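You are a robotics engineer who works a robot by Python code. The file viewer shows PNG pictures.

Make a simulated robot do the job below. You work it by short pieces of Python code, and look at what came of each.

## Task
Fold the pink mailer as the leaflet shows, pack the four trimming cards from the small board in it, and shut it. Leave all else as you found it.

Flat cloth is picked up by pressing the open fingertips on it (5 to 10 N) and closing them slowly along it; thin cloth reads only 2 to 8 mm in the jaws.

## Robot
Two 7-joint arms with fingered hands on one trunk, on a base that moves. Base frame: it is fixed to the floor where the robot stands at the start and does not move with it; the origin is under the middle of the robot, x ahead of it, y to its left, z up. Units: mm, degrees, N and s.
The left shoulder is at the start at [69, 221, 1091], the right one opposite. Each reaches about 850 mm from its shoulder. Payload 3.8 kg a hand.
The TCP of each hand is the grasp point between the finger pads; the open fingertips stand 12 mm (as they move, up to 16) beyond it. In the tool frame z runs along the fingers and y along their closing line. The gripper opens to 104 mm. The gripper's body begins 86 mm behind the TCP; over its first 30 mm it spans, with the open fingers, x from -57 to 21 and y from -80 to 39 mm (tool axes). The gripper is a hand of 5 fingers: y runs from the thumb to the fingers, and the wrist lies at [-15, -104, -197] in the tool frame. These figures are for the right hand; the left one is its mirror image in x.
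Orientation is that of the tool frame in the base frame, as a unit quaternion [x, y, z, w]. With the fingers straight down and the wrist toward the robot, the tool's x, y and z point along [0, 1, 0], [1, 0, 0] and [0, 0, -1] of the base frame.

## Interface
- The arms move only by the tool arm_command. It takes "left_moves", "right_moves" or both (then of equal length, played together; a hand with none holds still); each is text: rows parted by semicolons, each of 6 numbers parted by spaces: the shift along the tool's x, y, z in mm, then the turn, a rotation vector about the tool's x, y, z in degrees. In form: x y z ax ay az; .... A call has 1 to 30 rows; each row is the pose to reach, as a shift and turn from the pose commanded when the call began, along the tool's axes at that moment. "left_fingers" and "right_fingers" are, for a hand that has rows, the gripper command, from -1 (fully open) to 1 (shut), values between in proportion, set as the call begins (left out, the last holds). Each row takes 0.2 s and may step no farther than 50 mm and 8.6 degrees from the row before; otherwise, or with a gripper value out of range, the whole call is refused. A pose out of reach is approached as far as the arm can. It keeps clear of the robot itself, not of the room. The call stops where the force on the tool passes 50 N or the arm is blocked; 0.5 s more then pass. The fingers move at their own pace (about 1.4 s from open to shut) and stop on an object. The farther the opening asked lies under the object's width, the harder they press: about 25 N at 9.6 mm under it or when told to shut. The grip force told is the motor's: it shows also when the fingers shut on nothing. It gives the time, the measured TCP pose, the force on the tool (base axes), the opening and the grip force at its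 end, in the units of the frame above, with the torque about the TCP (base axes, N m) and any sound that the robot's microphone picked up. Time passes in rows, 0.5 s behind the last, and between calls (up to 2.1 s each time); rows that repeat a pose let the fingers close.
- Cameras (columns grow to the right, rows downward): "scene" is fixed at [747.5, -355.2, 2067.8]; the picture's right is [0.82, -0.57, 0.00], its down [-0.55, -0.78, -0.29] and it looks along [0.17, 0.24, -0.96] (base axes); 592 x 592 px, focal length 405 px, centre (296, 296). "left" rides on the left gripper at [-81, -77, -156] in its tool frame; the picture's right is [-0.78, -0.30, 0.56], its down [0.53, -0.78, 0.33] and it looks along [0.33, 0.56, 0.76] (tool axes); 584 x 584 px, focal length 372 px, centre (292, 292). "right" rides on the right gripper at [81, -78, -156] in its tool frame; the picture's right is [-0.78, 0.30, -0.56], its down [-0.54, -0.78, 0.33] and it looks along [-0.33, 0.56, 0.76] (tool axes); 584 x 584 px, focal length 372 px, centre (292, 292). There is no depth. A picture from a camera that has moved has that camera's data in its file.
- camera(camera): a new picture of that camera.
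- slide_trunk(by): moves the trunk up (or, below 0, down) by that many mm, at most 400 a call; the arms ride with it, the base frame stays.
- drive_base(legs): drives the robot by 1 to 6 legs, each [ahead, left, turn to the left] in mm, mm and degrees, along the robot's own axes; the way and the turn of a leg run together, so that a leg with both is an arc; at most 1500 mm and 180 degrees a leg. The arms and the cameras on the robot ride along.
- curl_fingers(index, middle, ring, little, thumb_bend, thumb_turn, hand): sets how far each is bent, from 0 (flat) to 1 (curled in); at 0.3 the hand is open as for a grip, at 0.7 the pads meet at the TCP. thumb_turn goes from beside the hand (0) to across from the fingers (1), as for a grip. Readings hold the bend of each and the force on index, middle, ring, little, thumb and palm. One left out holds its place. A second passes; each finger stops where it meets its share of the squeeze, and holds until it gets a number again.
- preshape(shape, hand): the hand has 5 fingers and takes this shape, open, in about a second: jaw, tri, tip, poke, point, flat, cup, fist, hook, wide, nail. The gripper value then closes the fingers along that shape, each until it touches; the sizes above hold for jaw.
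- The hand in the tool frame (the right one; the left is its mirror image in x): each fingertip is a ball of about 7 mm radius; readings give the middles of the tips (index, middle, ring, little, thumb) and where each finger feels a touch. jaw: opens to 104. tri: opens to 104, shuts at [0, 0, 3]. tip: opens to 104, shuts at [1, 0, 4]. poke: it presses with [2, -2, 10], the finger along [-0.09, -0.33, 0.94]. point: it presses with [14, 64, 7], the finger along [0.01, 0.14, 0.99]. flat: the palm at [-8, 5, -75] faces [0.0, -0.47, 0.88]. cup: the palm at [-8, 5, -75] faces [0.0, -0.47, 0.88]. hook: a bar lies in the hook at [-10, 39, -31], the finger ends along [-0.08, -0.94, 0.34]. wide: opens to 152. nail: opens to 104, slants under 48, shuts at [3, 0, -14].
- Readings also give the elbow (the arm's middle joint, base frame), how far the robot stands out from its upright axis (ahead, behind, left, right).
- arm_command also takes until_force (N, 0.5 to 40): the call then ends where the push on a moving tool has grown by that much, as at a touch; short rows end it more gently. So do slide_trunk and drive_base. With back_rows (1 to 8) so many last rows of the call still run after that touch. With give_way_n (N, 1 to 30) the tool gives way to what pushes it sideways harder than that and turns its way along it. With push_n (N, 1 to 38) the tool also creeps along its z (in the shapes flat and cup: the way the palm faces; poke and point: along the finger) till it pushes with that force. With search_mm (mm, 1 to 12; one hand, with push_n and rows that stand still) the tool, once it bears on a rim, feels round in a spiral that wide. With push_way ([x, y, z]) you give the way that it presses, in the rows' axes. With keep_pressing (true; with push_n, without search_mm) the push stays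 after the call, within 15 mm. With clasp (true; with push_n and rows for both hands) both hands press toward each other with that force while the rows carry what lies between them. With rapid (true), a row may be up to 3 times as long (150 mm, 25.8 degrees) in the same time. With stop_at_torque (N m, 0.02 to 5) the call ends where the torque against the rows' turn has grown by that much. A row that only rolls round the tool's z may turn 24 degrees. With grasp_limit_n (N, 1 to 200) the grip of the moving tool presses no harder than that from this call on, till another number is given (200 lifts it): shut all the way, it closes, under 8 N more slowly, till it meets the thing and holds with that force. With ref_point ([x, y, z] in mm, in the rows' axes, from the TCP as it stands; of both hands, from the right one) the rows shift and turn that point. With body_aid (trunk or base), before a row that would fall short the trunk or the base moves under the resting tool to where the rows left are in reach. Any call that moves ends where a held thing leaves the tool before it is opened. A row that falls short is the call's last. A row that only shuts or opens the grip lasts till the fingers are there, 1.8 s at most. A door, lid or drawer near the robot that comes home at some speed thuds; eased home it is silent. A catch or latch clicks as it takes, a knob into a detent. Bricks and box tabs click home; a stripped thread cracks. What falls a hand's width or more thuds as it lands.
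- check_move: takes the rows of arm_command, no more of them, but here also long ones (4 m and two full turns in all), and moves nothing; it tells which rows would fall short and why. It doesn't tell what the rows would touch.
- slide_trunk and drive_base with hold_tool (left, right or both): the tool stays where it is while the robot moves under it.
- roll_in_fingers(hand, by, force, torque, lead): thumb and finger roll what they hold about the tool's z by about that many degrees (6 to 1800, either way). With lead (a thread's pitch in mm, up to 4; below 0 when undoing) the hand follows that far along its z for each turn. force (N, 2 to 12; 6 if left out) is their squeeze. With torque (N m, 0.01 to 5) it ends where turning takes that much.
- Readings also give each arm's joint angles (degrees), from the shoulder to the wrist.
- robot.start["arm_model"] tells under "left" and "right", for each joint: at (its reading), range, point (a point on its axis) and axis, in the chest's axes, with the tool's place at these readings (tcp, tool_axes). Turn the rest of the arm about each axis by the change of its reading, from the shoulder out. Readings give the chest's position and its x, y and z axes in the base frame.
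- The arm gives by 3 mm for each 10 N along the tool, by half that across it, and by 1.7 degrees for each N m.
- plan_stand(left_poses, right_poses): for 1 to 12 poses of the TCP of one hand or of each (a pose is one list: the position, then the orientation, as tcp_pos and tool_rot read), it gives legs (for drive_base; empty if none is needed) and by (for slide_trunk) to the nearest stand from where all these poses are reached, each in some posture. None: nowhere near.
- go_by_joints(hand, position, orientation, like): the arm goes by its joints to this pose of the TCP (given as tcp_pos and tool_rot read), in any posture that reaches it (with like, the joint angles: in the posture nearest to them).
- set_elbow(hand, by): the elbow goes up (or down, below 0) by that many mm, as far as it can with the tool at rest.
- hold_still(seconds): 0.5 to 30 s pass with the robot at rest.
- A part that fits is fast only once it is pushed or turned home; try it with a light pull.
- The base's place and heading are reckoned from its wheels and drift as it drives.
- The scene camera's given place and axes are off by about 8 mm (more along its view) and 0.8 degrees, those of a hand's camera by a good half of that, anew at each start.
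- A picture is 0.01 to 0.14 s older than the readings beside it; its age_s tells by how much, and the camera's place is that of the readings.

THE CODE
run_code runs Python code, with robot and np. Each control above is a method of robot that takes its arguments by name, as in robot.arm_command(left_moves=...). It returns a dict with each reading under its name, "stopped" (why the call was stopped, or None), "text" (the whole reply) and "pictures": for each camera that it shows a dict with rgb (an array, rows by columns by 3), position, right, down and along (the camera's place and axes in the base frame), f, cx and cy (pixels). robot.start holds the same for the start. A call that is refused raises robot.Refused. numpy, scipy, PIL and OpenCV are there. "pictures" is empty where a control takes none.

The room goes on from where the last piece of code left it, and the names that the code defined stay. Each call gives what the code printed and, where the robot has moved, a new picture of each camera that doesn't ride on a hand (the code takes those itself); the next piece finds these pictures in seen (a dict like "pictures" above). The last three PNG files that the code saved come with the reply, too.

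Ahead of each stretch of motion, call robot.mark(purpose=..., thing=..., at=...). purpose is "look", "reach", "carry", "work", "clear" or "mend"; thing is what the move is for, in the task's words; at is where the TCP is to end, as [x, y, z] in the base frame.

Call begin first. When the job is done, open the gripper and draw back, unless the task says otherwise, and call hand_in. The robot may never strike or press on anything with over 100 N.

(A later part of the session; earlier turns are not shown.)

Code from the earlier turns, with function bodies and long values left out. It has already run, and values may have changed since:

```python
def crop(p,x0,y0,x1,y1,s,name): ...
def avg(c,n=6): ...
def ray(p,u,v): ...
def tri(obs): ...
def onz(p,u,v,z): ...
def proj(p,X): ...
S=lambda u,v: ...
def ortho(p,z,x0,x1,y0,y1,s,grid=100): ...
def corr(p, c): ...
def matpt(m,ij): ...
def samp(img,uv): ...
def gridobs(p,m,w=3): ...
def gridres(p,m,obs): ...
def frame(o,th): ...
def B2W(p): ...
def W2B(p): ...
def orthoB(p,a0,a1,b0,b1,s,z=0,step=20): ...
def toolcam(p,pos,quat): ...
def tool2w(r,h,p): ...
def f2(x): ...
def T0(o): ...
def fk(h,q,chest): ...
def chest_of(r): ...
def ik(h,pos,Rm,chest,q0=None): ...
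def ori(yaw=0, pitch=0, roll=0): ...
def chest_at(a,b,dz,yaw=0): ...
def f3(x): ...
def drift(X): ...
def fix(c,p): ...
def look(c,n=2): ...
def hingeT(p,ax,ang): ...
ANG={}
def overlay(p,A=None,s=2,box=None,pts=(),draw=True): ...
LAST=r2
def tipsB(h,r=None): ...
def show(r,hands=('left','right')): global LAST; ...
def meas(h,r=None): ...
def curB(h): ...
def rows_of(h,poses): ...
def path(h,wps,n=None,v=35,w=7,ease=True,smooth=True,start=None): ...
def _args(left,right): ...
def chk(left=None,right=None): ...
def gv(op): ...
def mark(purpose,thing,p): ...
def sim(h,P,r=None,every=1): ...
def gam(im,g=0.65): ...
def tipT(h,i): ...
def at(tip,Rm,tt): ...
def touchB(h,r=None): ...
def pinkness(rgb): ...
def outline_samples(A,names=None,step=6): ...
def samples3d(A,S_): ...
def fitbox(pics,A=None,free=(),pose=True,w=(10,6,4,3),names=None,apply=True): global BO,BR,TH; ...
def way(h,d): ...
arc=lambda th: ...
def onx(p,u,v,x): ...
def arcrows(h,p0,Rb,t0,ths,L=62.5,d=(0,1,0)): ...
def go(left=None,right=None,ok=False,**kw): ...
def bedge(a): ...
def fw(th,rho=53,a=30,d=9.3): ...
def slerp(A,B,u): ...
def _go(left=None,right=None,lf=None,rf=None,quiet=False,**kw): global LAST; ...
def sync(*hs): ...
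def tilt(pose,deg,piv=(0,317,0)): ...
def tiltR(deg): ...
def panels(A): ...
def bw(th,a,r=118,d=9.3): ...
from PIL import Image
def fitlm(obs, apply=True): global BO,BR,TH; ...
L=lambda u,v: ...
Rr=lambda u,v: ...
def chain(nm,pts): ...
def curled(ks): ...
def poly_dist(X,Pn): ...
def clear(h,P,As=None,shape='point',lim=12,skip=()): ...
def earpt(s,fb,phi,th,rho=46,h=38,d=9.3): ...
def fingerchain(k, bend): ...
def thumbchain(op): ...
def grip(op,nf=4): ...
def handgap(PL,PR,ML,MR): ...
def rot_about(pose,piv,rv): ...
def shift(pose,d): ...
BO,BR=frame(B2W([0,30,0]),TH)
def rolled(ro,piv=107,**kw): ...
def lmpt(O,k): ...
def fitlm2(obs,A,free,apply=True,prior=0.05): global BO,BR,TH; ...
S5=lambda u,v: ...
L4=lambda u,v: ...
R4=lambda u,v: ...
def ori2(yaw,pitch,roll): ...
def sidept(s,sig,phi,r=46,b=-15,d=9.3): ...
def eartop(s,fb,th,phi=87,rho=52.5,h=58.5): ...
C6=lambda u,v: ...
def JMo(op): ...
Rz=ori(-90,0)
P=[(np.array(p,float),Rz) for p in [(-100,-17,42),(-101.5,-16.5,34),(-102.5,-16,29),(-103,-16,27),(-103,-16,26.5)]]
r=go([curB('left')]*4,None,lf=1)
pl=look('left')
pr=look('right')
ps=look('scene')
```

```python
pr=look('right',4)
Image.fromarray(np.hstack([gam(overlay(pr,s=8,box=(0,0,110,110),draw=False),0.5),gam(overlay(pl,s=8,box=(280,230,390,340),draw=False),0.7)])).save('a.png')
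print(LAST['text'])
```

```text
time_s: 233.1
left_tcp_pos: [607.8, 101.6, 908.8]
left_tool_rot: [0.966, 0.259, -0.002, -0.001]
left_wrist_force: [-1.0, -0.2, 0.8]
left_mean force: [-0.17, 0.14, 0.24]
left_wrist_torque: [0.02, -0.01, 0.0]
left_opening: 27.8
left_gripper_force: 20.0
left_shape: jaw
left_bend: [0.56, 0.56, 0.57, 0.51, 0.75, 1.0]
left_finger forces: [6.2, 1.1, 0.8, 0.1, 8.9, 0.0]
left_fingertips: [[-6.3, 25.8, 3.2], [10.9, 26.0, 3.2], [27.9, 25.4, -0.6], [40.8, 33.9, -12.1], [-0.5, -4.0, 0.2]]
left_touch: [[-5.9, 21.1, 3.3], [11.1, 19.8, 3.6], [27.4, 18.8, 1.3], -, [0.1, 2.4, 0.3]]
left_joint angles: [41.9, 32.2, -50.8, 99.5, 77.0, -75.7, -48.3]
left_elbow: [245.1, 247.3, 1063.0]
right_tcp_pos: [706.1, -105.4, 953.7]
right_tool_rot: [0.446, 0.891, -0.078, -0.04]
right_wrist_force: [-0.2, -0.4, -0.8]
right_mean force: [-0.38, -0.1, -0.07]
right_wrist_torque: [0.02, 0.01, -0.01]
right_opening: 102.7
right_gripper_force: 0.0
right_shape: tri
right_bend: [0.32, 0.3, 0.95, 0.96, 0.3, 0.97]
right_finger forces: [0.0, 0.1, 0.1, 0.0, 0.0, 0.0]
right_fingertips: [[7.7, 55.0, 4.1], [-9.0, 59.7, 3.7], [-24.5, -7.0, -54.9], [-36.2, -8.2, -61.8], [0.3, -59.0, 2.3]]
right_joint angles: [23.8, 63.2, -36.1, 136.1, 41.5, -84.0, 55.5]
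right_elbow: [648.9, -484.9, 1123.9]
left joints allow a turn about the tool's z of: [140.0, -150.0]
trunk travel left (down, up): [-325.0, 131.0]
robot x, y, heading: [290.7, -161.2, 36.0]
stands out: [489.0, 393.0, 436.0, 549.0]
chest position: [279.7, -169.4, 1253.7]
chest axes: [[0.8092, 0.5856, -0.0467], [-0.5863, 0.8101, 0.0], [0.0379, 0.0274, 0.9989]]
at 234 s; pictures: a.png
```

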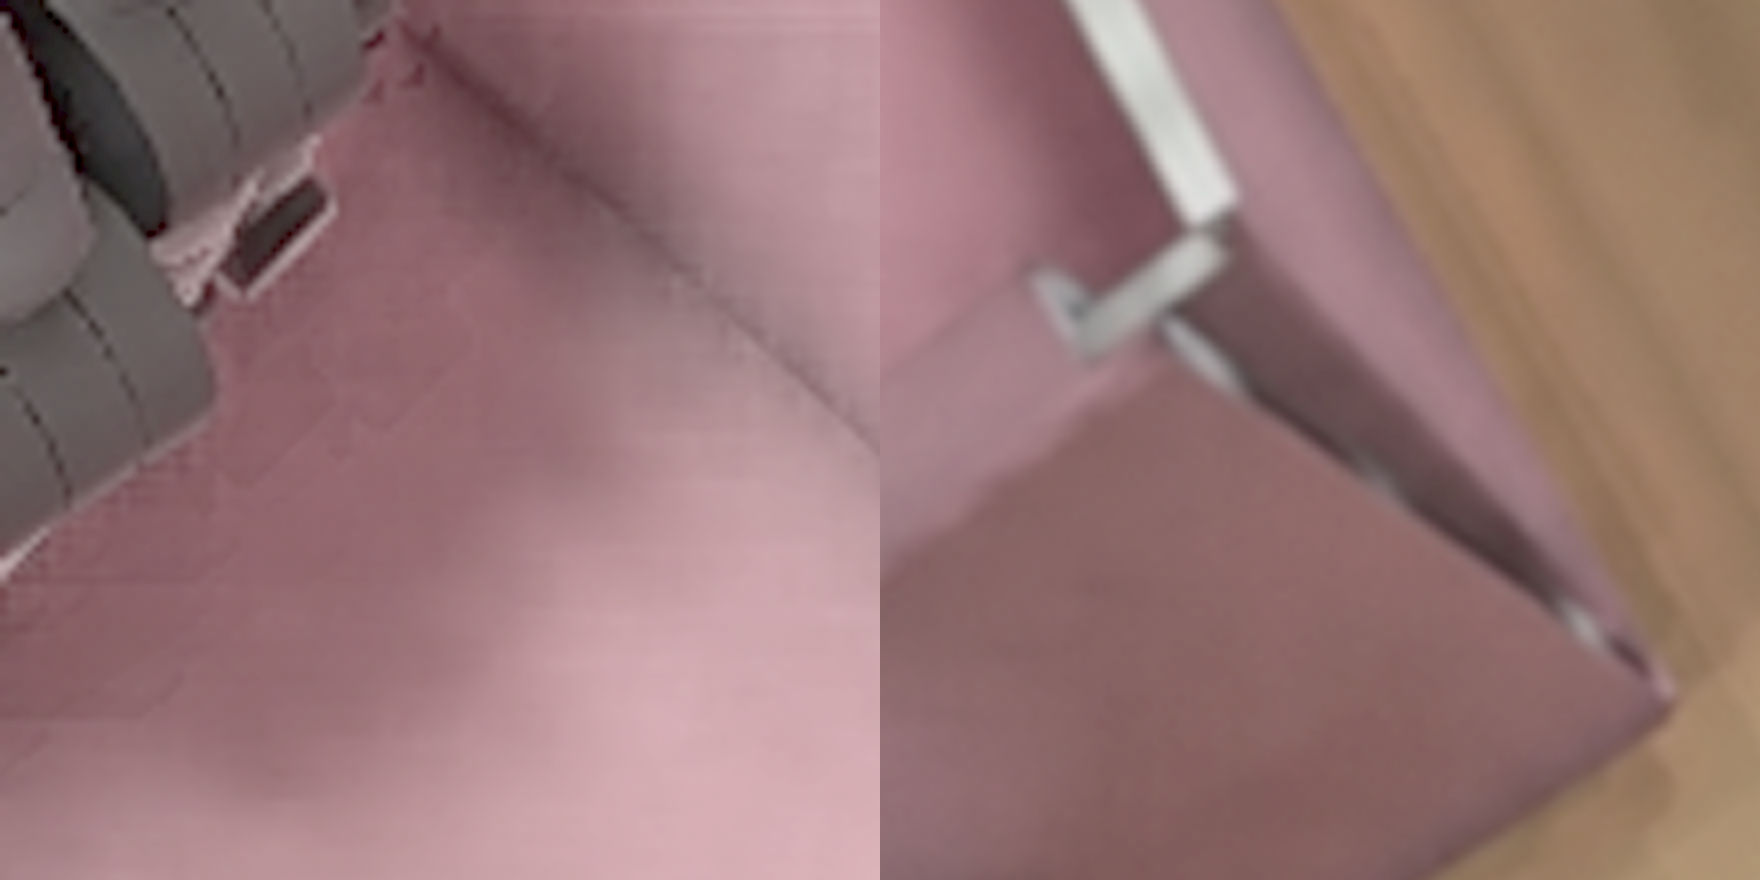

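```python
def snd(r): return [l for l in r['text'].split('\n') if any(k in l.lower() for k in ('sound','click','heard','thud'))]
r=go([curB('left')]*2,None,lf=1,grasp_limit_n=200);print(snd(r),r['left_fingertips'],r['left_bend'],r['left_gripper_force'])
print(tipsB('left').round(1),touchB('left'))
pl=look('left');pr=look('right');ps=look('scene')
Image.fromarray(np.hstack([overlay(pl,s=1.6,draw=False),overlay(pr,s=1.6,draw=False)])).save('a.png')
```

```text
t 234.3 stopped: None
  > left joints allow a turn about the tool's z of: [140.0, -150.0]
  > left_mean force: [-0.34, 0.15, 0.25]
  > left_touch: [[-5.9, 16.3, 3.3], [11.2, 16.1, 1.9], [27.8, 15.6, -0.5], -, [-1.8, 6.6, -0.5]]
  > right_mean force: [-0.24, 0.05, -0.06]
 left: tcp [-104.4  -18.1   26.8] ypr [-90.   -0.3  -0.2] F [ 0.1 -0.4 -0.4] open 18.7 ff [9.9, 3.1, 1.9, 0.0, 14.7, 0.0] elbow [-412. -260.  181.] q [ 42.  32. -51. 100.  77. -76. -48.]
[] [[-6.6, 20.5, 3.8], [11.4, 21.1, 3.5], [27.5, 20.3, 0.3], [43.2, 30.8, -12.1], [-1.2, 2.3, -1.2]] [0.61, 0.6, 0.61, 0.53, 0.76, 1.0] 25.2
[[ -83.9  -24.7   22.9]
 [ -83.3   -6.7   23.2]
 [ -84.1    9.4   26.3]
 [ -73.5   25.1   38.6]
 [-102.1  -19.3   28. ]] [[-88.1, -24.0, 23.4], [-88.3, -6.9, 24.8], [-88.8, 9.7, 27.1], None, [-97.8, -19.9, 27.3]]
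at 234 s; pictures: scene, a.png
```

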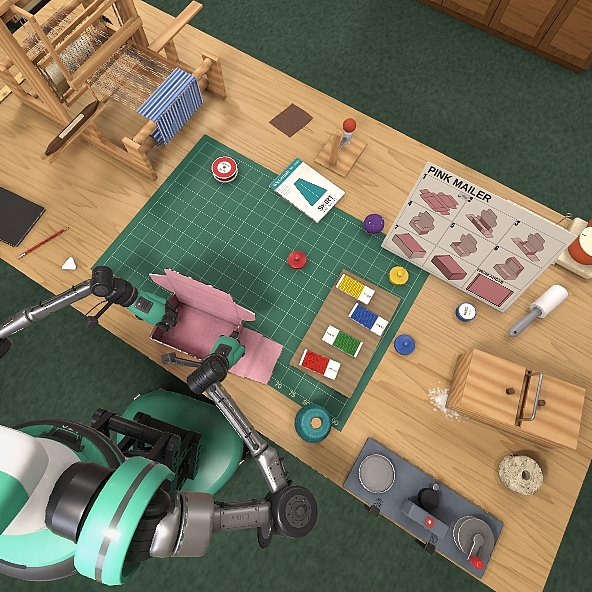

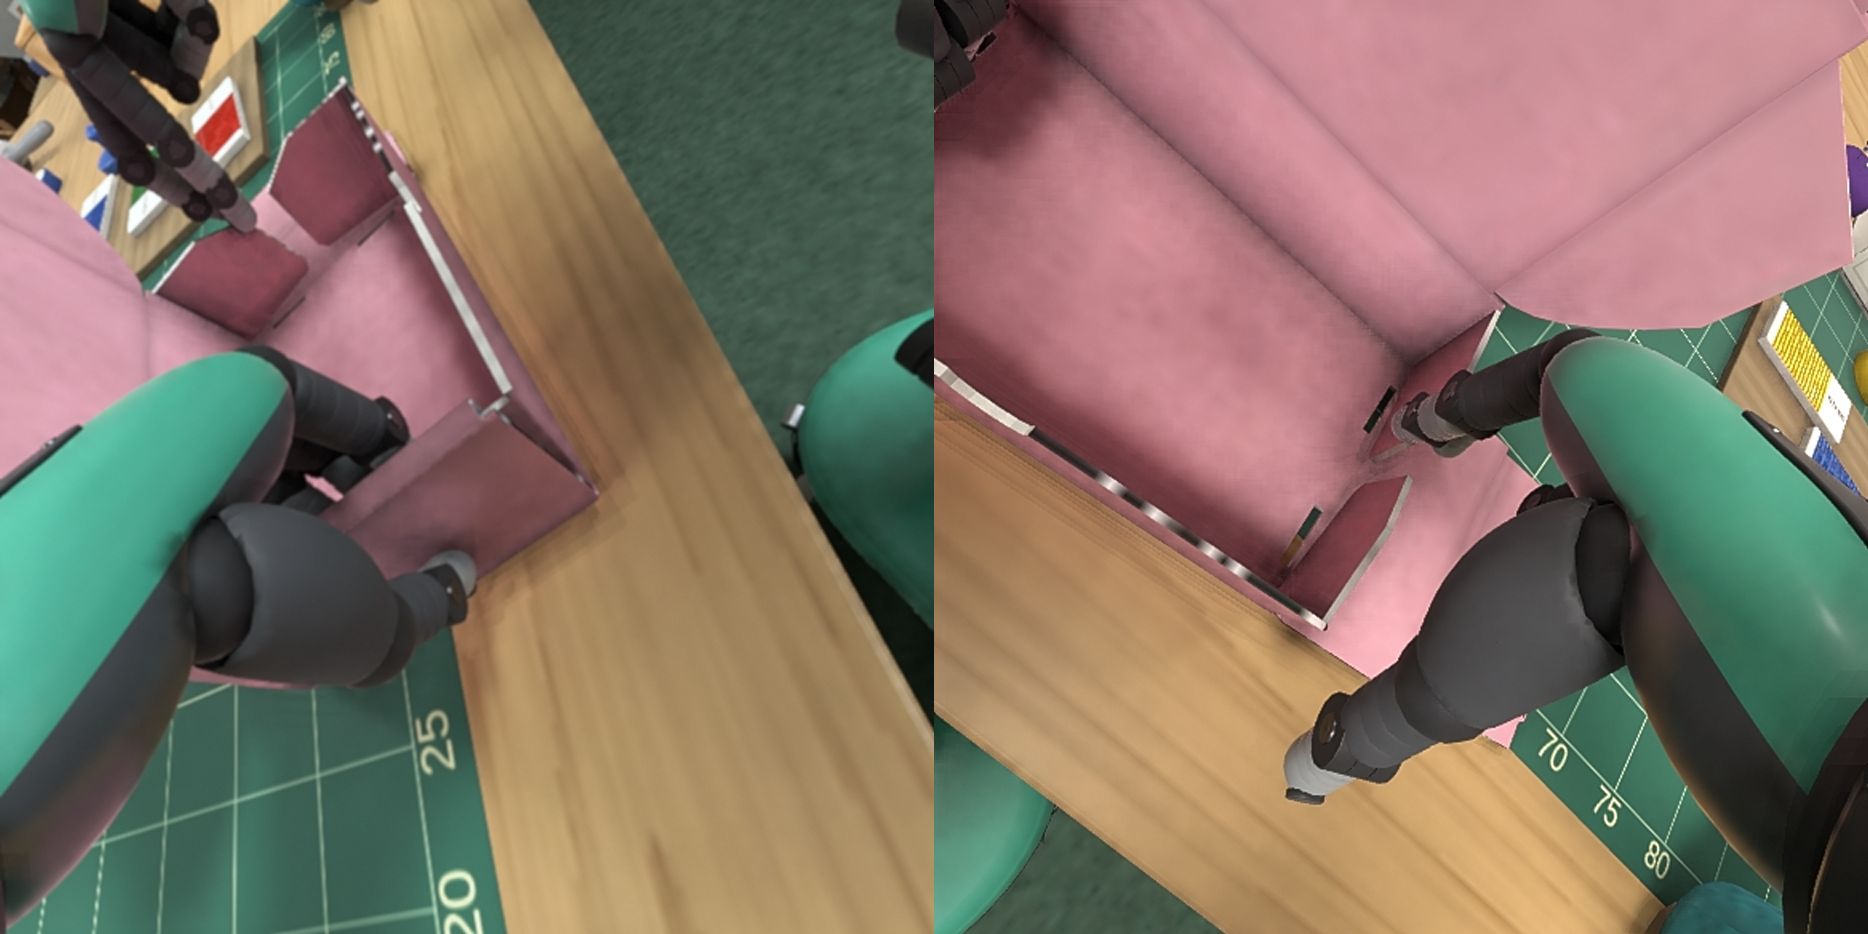

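```python
mark('work','left inner wall tabs',curB('left')[0])
r=go([curB('left')]*6,None,push_n=20,push_way=way('left',[0,0,-1]));print(snd(r),r['left_fingertips'],r['left_bend'],r['left_gripper_force'])
print(tipsB('left').round(1),touchB('left'))
pl=look('left');pr=look('right',4);ps=look('scene')
Image.fromarray(np.hstack([overlay(pl,s=1.6,draw=False),overlay(pr,s=1.6,draw=False)])).save('a.png')
Image.fromarray(np.hstack([gam(overlay(pr,s=8,box=(0,0,110,110),draw=False),0.5),gam(overlay(pl,s=8,box=(280,220,390,330),draw=False),0.7)])).save('b.png')
```

```text
t 236.0 stopped: None
  > left joints allow a turn about the tool's z of: [140.0, -150.0]
  > left_mean force: [-1.51, 1.54, 12.79]
  > left_touch: [[-7.2, 16.8, 1.8], [10.6, 15.0, 1.5], [27.3, 14.6, -0.2], -, [-0.8, 6.1, 0.3]]
  > right_mean force: [0.33, 0.1, -0.07]
 left: tcp [-103.7  -17.3   17.4] ypr [-90.1   0.7   0.3] F [-4.3 -0.7 17.2] open 19.0 ff [11.5, 4.6, 2.2, 0.1, 22.4, 0.0] elbow [-411. -262.  178.] q [ 41.  32. -51.  98.  77. -74. -50.]
[] [[-6.1, 19.4, 2.7], [11.1, 19.5, 2.3], [27.1, 19.8, 0.1], [43.9, 29.2, -11.5], [-0.5, 2.3, 0.1]] [0.61, 0.62, 0.61, 0.55, 0.76, 1.0] 25.2
[[ -84.3  -23.4   14.9]
 [ -84.2   -6.3   15.4]
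 [ -83.9    9.7   17.7]
 [ -74.6   26.5   29.5]
 [-101.4  -17.8   17.3]] [[-86.9, -24.6, 15.8], [-88.7, -6.8, 16.1], [-89.1, 9.9, 17.9], None, [-97.6, -18.1, 17.2]]
at 236 s; pictures: scene, a.png, b.png
```

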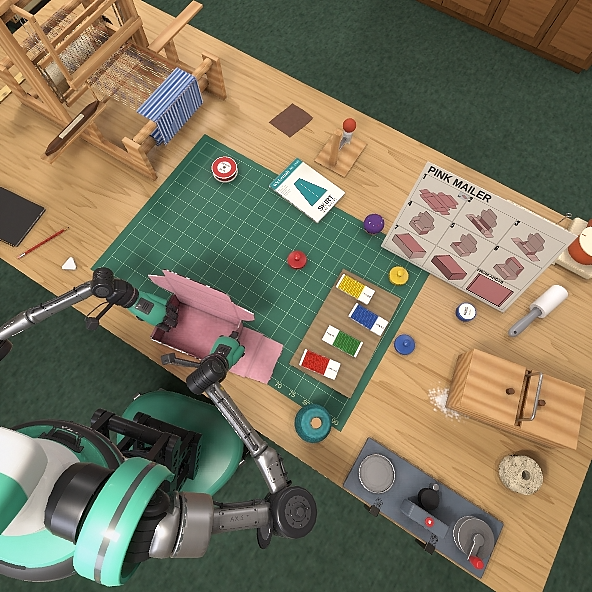

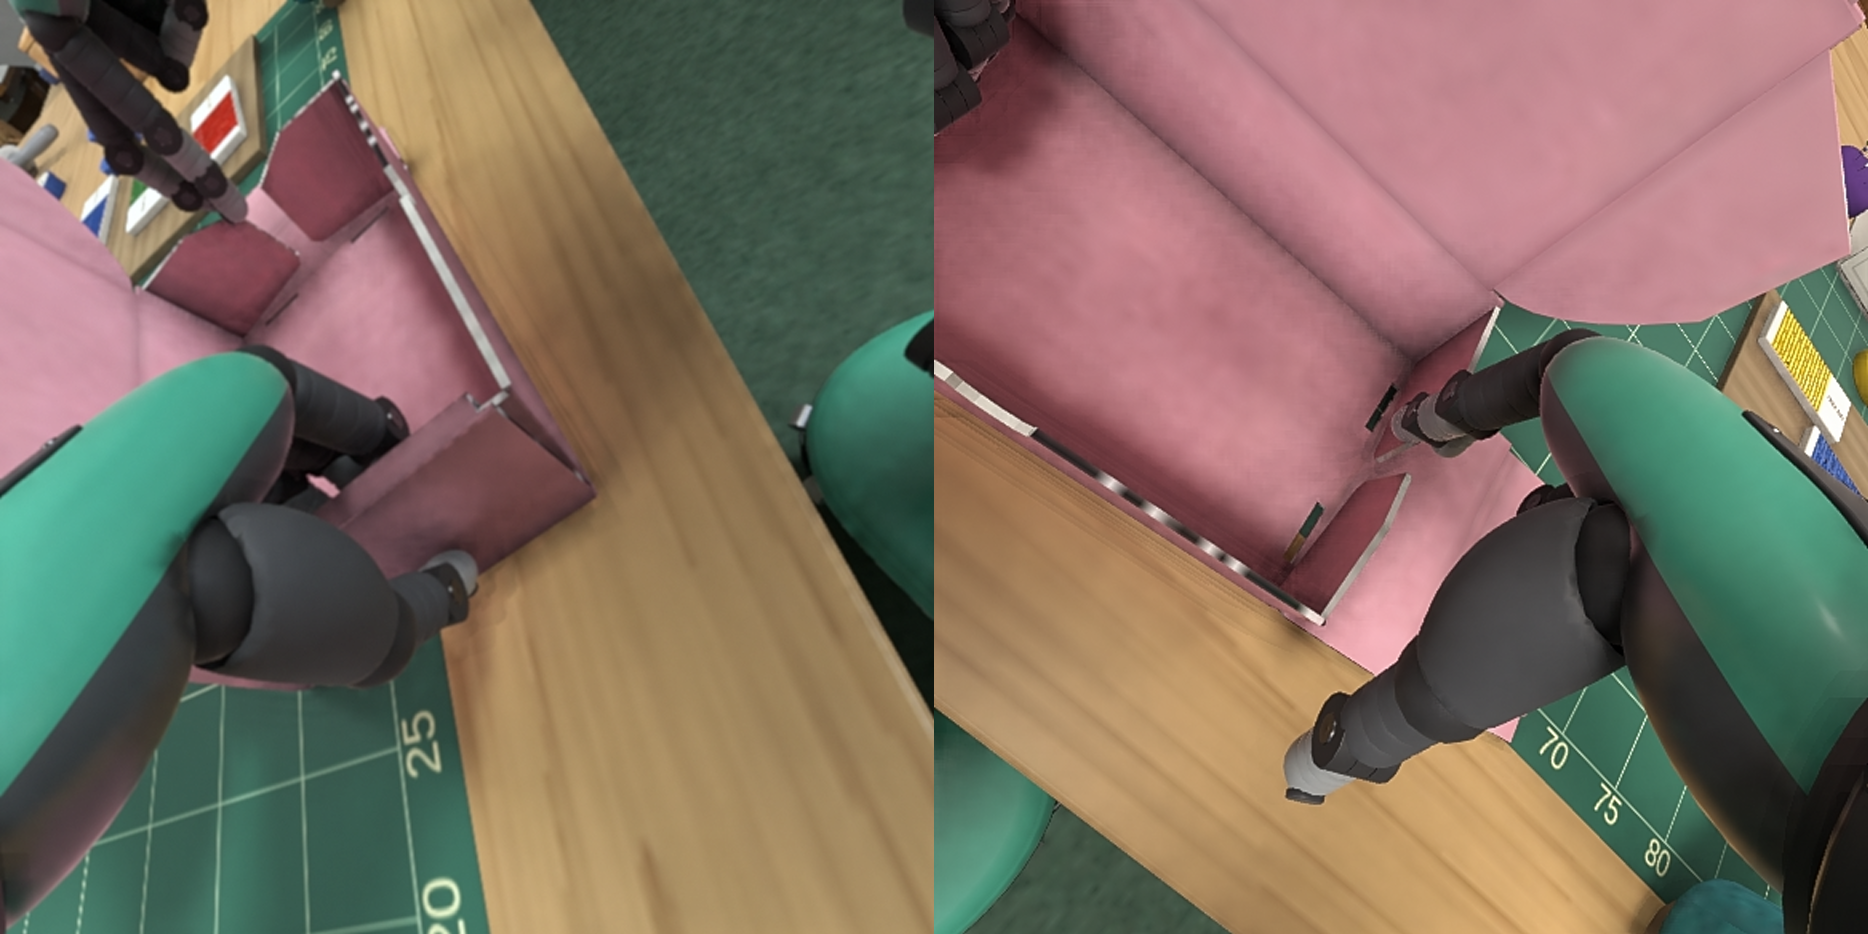

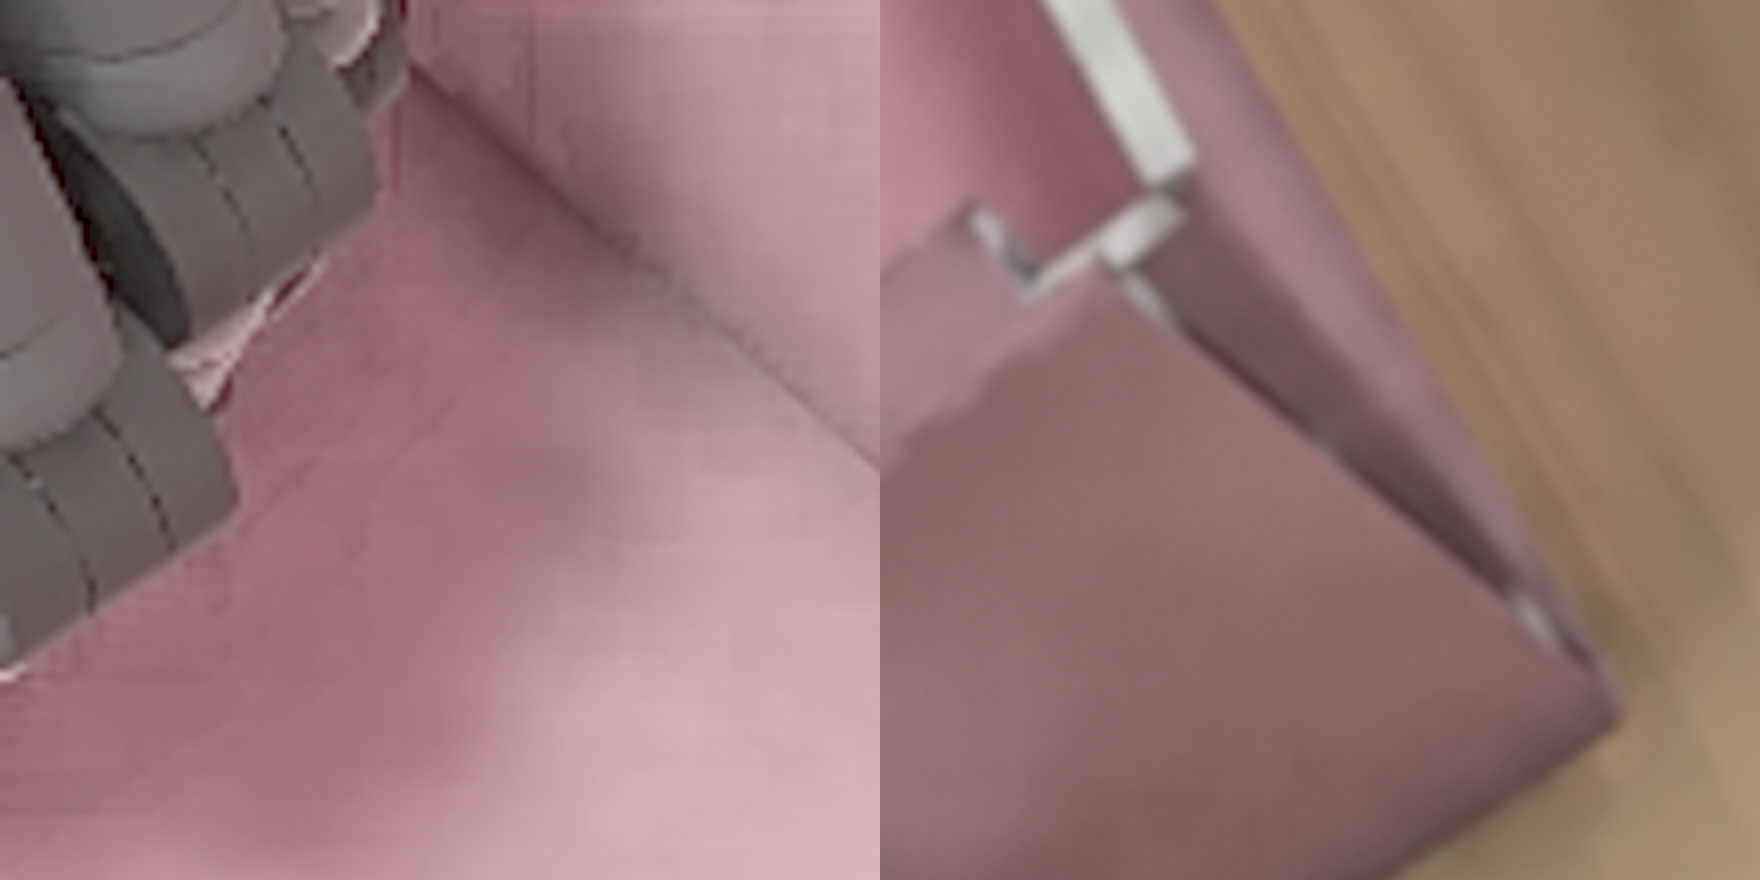

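```python
print([k for k in LAST.keys()])
Image.fromarray(np.hstack([gam(overlay(pl,s=10,box=(280,230,385,325),draw=False),0.7)])).save('a.png')
Image.fromarray(gam(overlay(pr,s=6,box=(170,160,400,440),draw=False),0.7)).save('b.png')
Image.fromarray(gam(overlay(ps,s=10,box=(130,260,295,395),draw=False),0.7)).save('c.png')
```

```text
['stopped', 'text', 'time_s', 'left_tcp_pos', 'left_tool_rot', 'left_wrist_force', 'left_mean force', 'left_wrist_torque', 'left_opening', 'left_gripper_force', 'left_shape', 'left_bend', 'left_finger forces', 'left_fingertips', 'left_touch', 'left_joint angles', 'left_elbow', 'right_tcp_pos', 'right_tool_rot', 'right_wrist_force', 'right_mean force', 'right_wrist_torque', 'right_opening', 'right_gripper_force', 'right_shape', 'right_bend', 'right_finger forces', 'right_fingertips', 'right_joint angles', 'right_elbow', "left joints allow a turn about the tool's z of", 'trunk travel left (down, up)', 'robot x, y, heading', 'stands out', 'chest position', 'chest axes', 'pictures']
at 236 s; pictures: a.png, b.png, c.png
```

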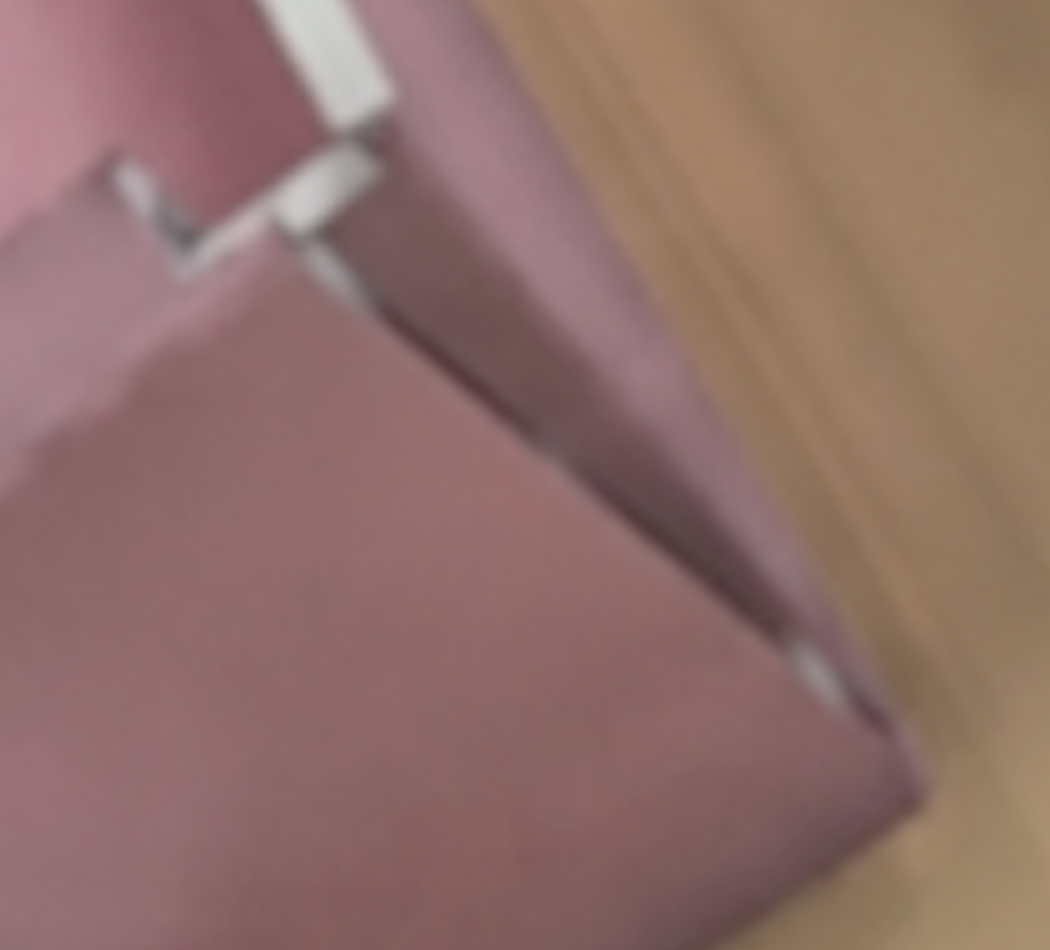

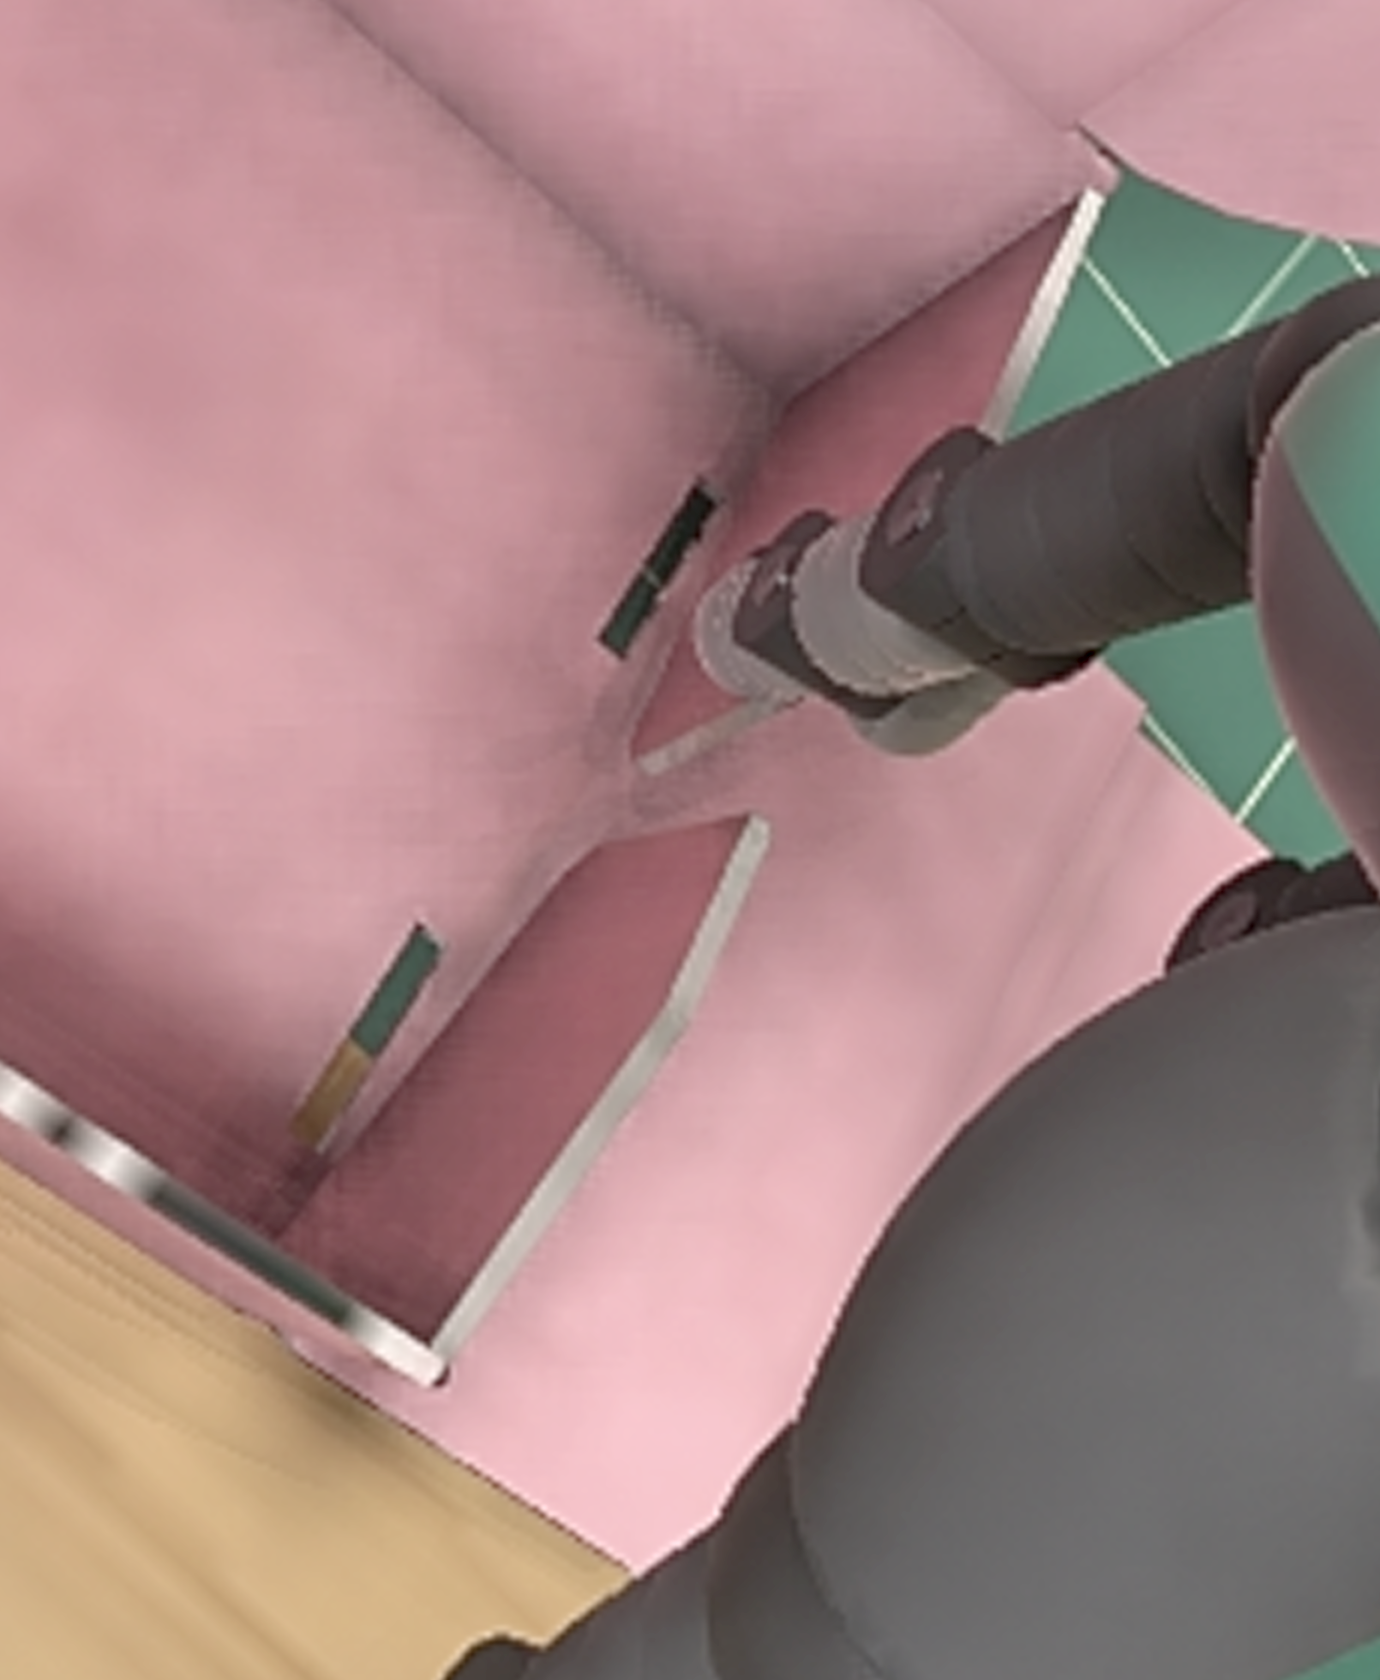

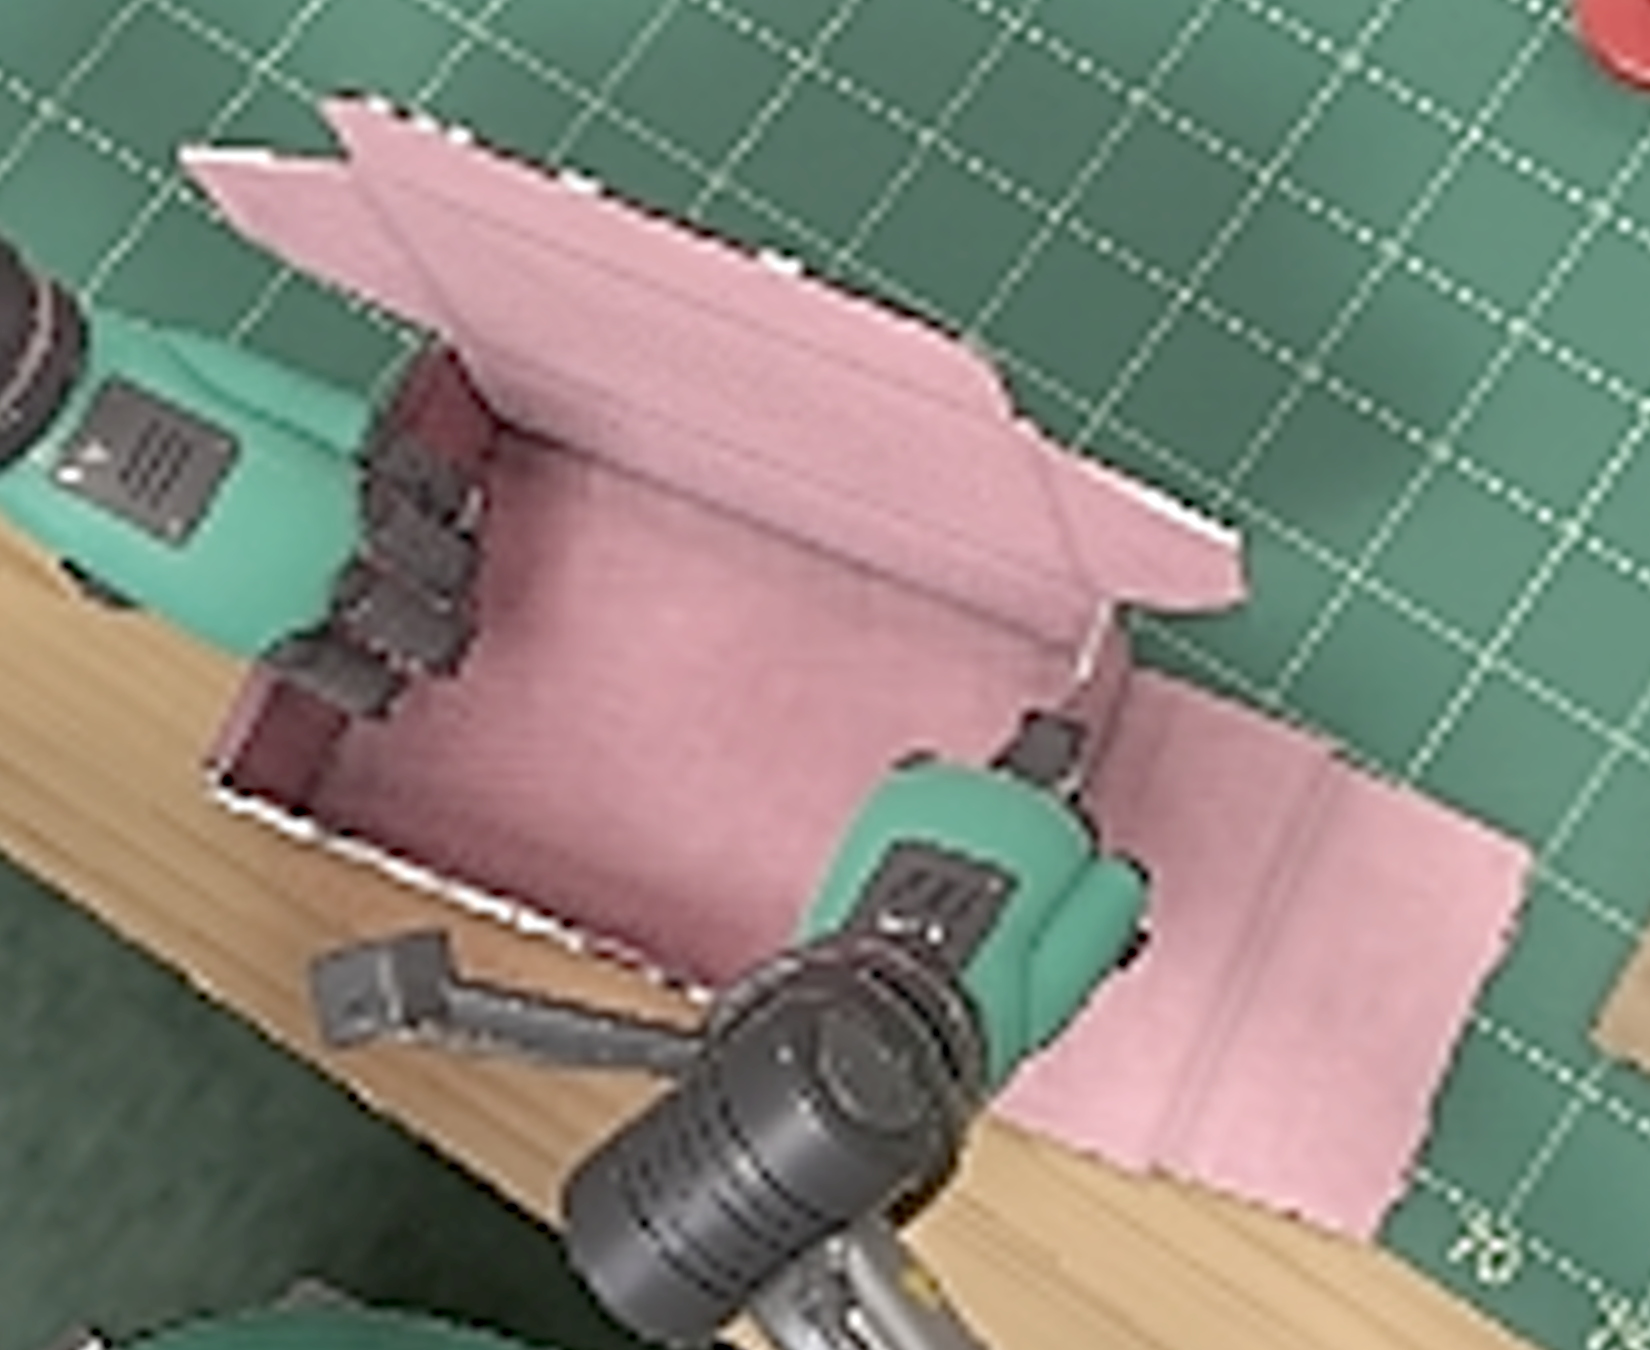

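```python
B6=lambda u,v:(170+u/6,160+v/6);A10=lambda u,v:(280+u/10,230+v/10);S10=lambda u,v:(130+u/10,260+v/10)
obs=[(pr,B6(660,570),('slotRR',None)),(pr,B6(366,1040),('slotRF',None)),(pr,B6(1146,710),('sR',2)),(pr,B6(637,1577),('sR',1)),(pr,B6(775,402),('base',2)),(pr,B6(1087,190),('ebR',5)),(pr,B6(634,765),('ebR',2)),
     (pr,B6(750,814),('efR',3)),(pr,B6(432,1350),('efR',5)),(ps,S10(1532,853),('iR',2)),(ps,S10(1370,1243),('iR',1)),(ps,S10(503,428),('base',3)),(pl,A10(340,130),('front',6))]
A=fitlm2(obs,dict(ANG,front=86,back=85),('ebR','efR','front','back'))
def onplane(p,uv,n,d):
    o=W2B(p['position']);v=BR.T@ray(p,*uv) if np.ndim(ray(p,*uv))==1 else BR.T@ray(p,*uv)[-1];n=np.array(n,float);return o+v*(d-o@n)/(v@n)
for nm,uv,b in [('side bottom',(925,795),-68),('side top outer',(275,222),-68),('side edge',(550,455),-68),('strip outer a',(183,275),-64),('strip outer b',(108,165),-64),('strip inner',(195,235),-64),('strip b2',(128,158),-64)]:
    print(nm,onplane(pl,A10(*uv),[0,1,0],b).round(1))
for nm,uv in [('ear top out',(385,172)),('ear top out2',(305,235)),('ear top in',(350,143)),('ear top in2',(215,235))]:
    print(nm,[onplane(pl,A10(*uv),[1,0,0],a).round(1).tolist() for a in (-107.3,-105)])
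print(touchB('left'),W2B(pl['position']))
Image.fromarray(np.hstack([overlay(pl,s=1.6),overlay(pr,s=1.6)])).save('a.png')
```

```text
lm [12.3  4.8  2.3] {'ebR': 86.1, 'efR': 84.8, 'front': 86.1, 'back': 85.4} res mm [[-0.8, -0.5], [-0.5, -1.1], [-2.0, -1.1], [6.2, 3.8], [2.8, 1.3], [0.1, 0.2], [0.1, -0.1], [0.1, -0.1], [-0.3, -0.1], [0.1, 0.7], [-0.2, 0.3], [-1.8, -3.0], [-0.5, -0.9]]
side bottom [-115.  -68.    7.]
side top outer [-110.5  -68.    64.6]
side edge [-111.2  -68.    42.9]
strip outer a [-110.4  -64.    65.2]
strip outer b [-105.8  -64.    67.7]
strip inner [-105.9  -64.    61.5]
strip b2 [-103.7  -64.    65. ]
ear top out [[-107.3, -71.4, 59.3], [-105.0, -70.8, 56.6]]
ear top out2 [[-107.3, -67.3, 59.2], [-105.0, -66.6, 56.5]]
ear top in [[-107.3, -71.3, 61.9], [-105.0, -70.7, 59.3]]
ear top in2 [[-107.3, -65.0, 62.4], [-105.0, -64.2, 59.8]]
[[-100.3, -25.4, 15.8], [-101.4, -7.5, 16.1], [-101.1, 9.2, 17.9], None, [-110.7, -18.5, 17.2]] [-201.77  -97.18  168.55]
at 236 s; pictures: a.png
```

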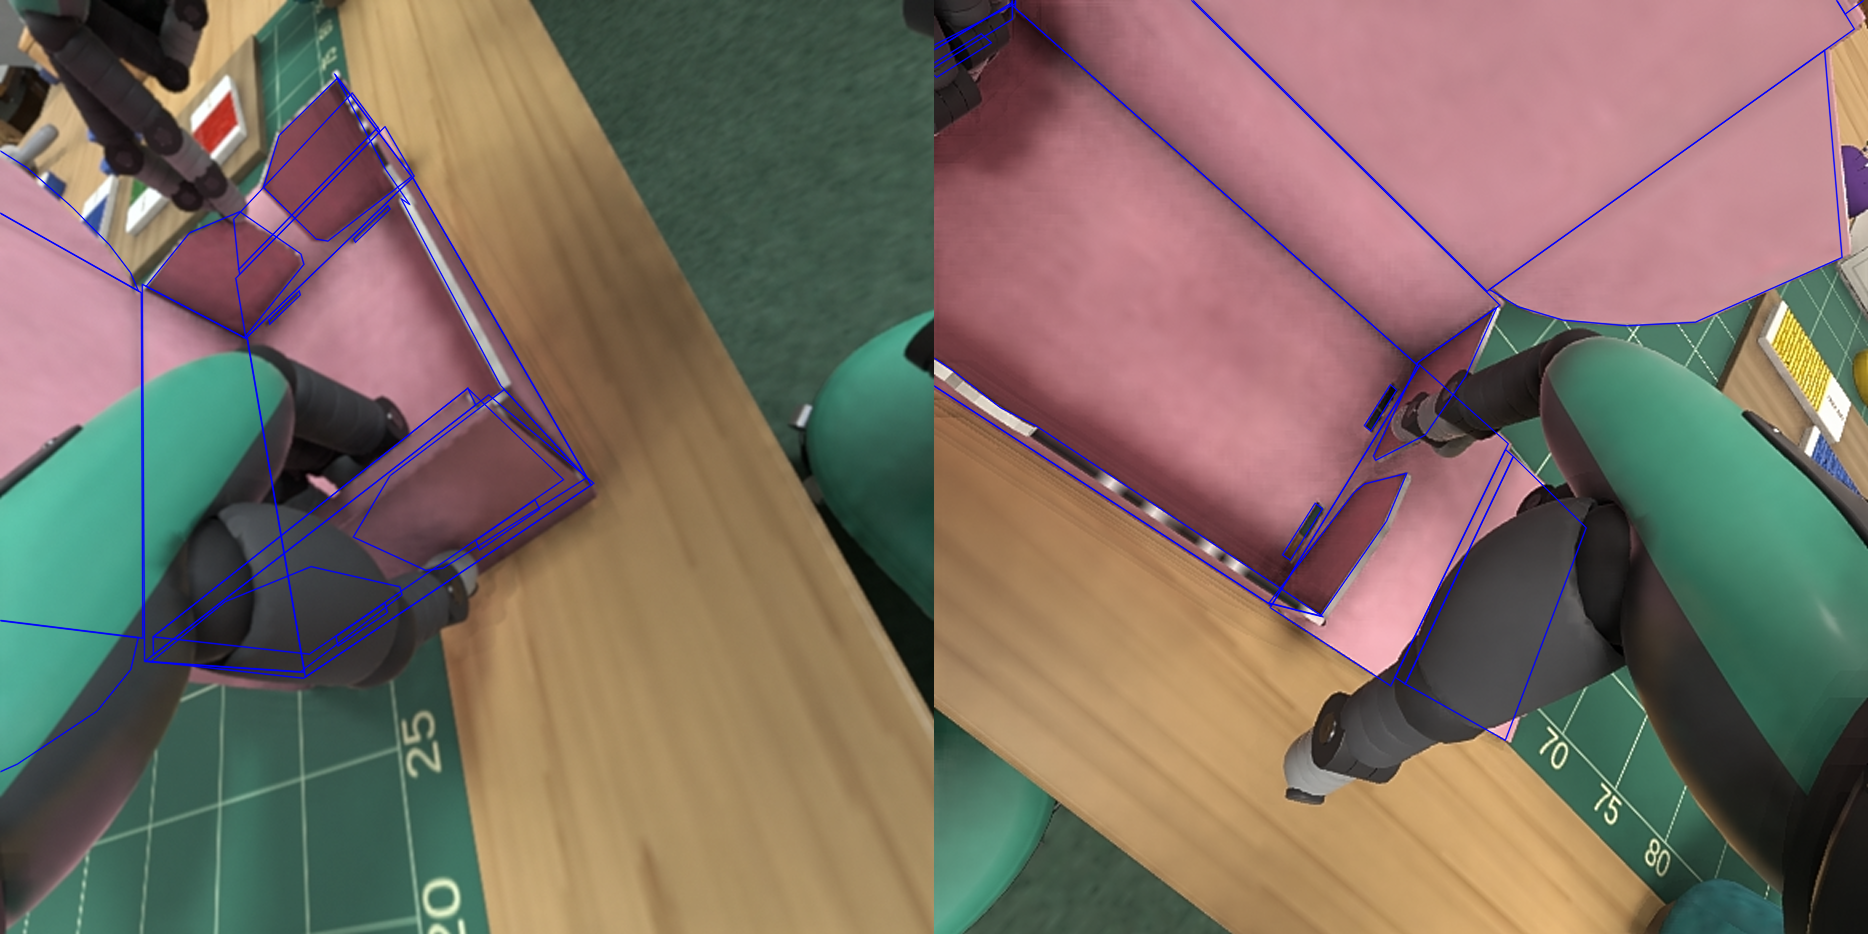

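```python
g=curB('left');pv=g[0]+[11,0,0]
P=[rot_about(g,pv,[0,a,0]) for a in (1,2,3,4,4,4,4,4)]
r=go(P,None,push_n=34,push_way=way('left',[0,0,-1]),ok=True);print(snd(r),r['left_fingertips'],r['left_bend'],r['left_gripper_force'])
print(tipsB('left').round(1),touchB('left'))
pl=look('left');pr=look('right',4);ps=look('scene')
Image.fromarray(np.hstack([overlay(pl,s=1.6,draw=False),overlay(pr,s=1.6,draw=False)])).save('a.png')
Image.fromarray(np.hstack([gam(overlay(pr,s=8,box=(0,0,110,110),draw=False),0.5),gam(overlay(pl,s=8,box=(280,220,390,330),draw=False),0.7)])).save('b.png')
```

```text
t 237.8 stopped: None
  > left joints allow a turn about the tool's z of: [140.0, -150.0]
  > heard: click, click
  > left_mean force: [-5.12, 4.18, 32.97]
  > left_touch: [[-8.3, 18.2, 5.7], [9.9, 15.1, 1.7], [27.2, 14.8, -0.8], -, [-1.1, 5.9, -1.4]]
  > right_mean force: [-0.02, -0.23, 0.19]
 left: tcp [-116.5  -17.3   12.3] ypr [-92.6  -2.7   0.5] F [-5.8 -2.8 33.5] open 19.0 ff [20.3, 3.9, 2.1, 0.0, 25.3, 0.1] elbow [-425. -242.  180.] q [ 42.  31. -53.  98.  74. -76. -48.]
['heard: click, click'] [[-6.1, 19.4, 2.7], [11.1, 19.5, 2.3], [26.8, 19.4, -0.9], [43.0, 21.9, -11.7], [-0.9, 1.2, 0.3]] [0.61, 0.62, 0.62, 0.61, 0.75, 1.0] 25.0
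[[ -97.5  -24.3    8.6]
 [ -96.6   -7.1    9.2]
 [ -95.8    8.5   12.5]
 [ -92.1   24.5   23.3]
 [-115.3  -18.3   11.9]] [[-98.9, -26.4, 5.7], [-101.0, -8.1, 10.0], [-100.4, 9.2, 12.6], None, [-110.6, -18.7, 13.4]]
at 238 s; pictures: scene, a.png, b.png
```

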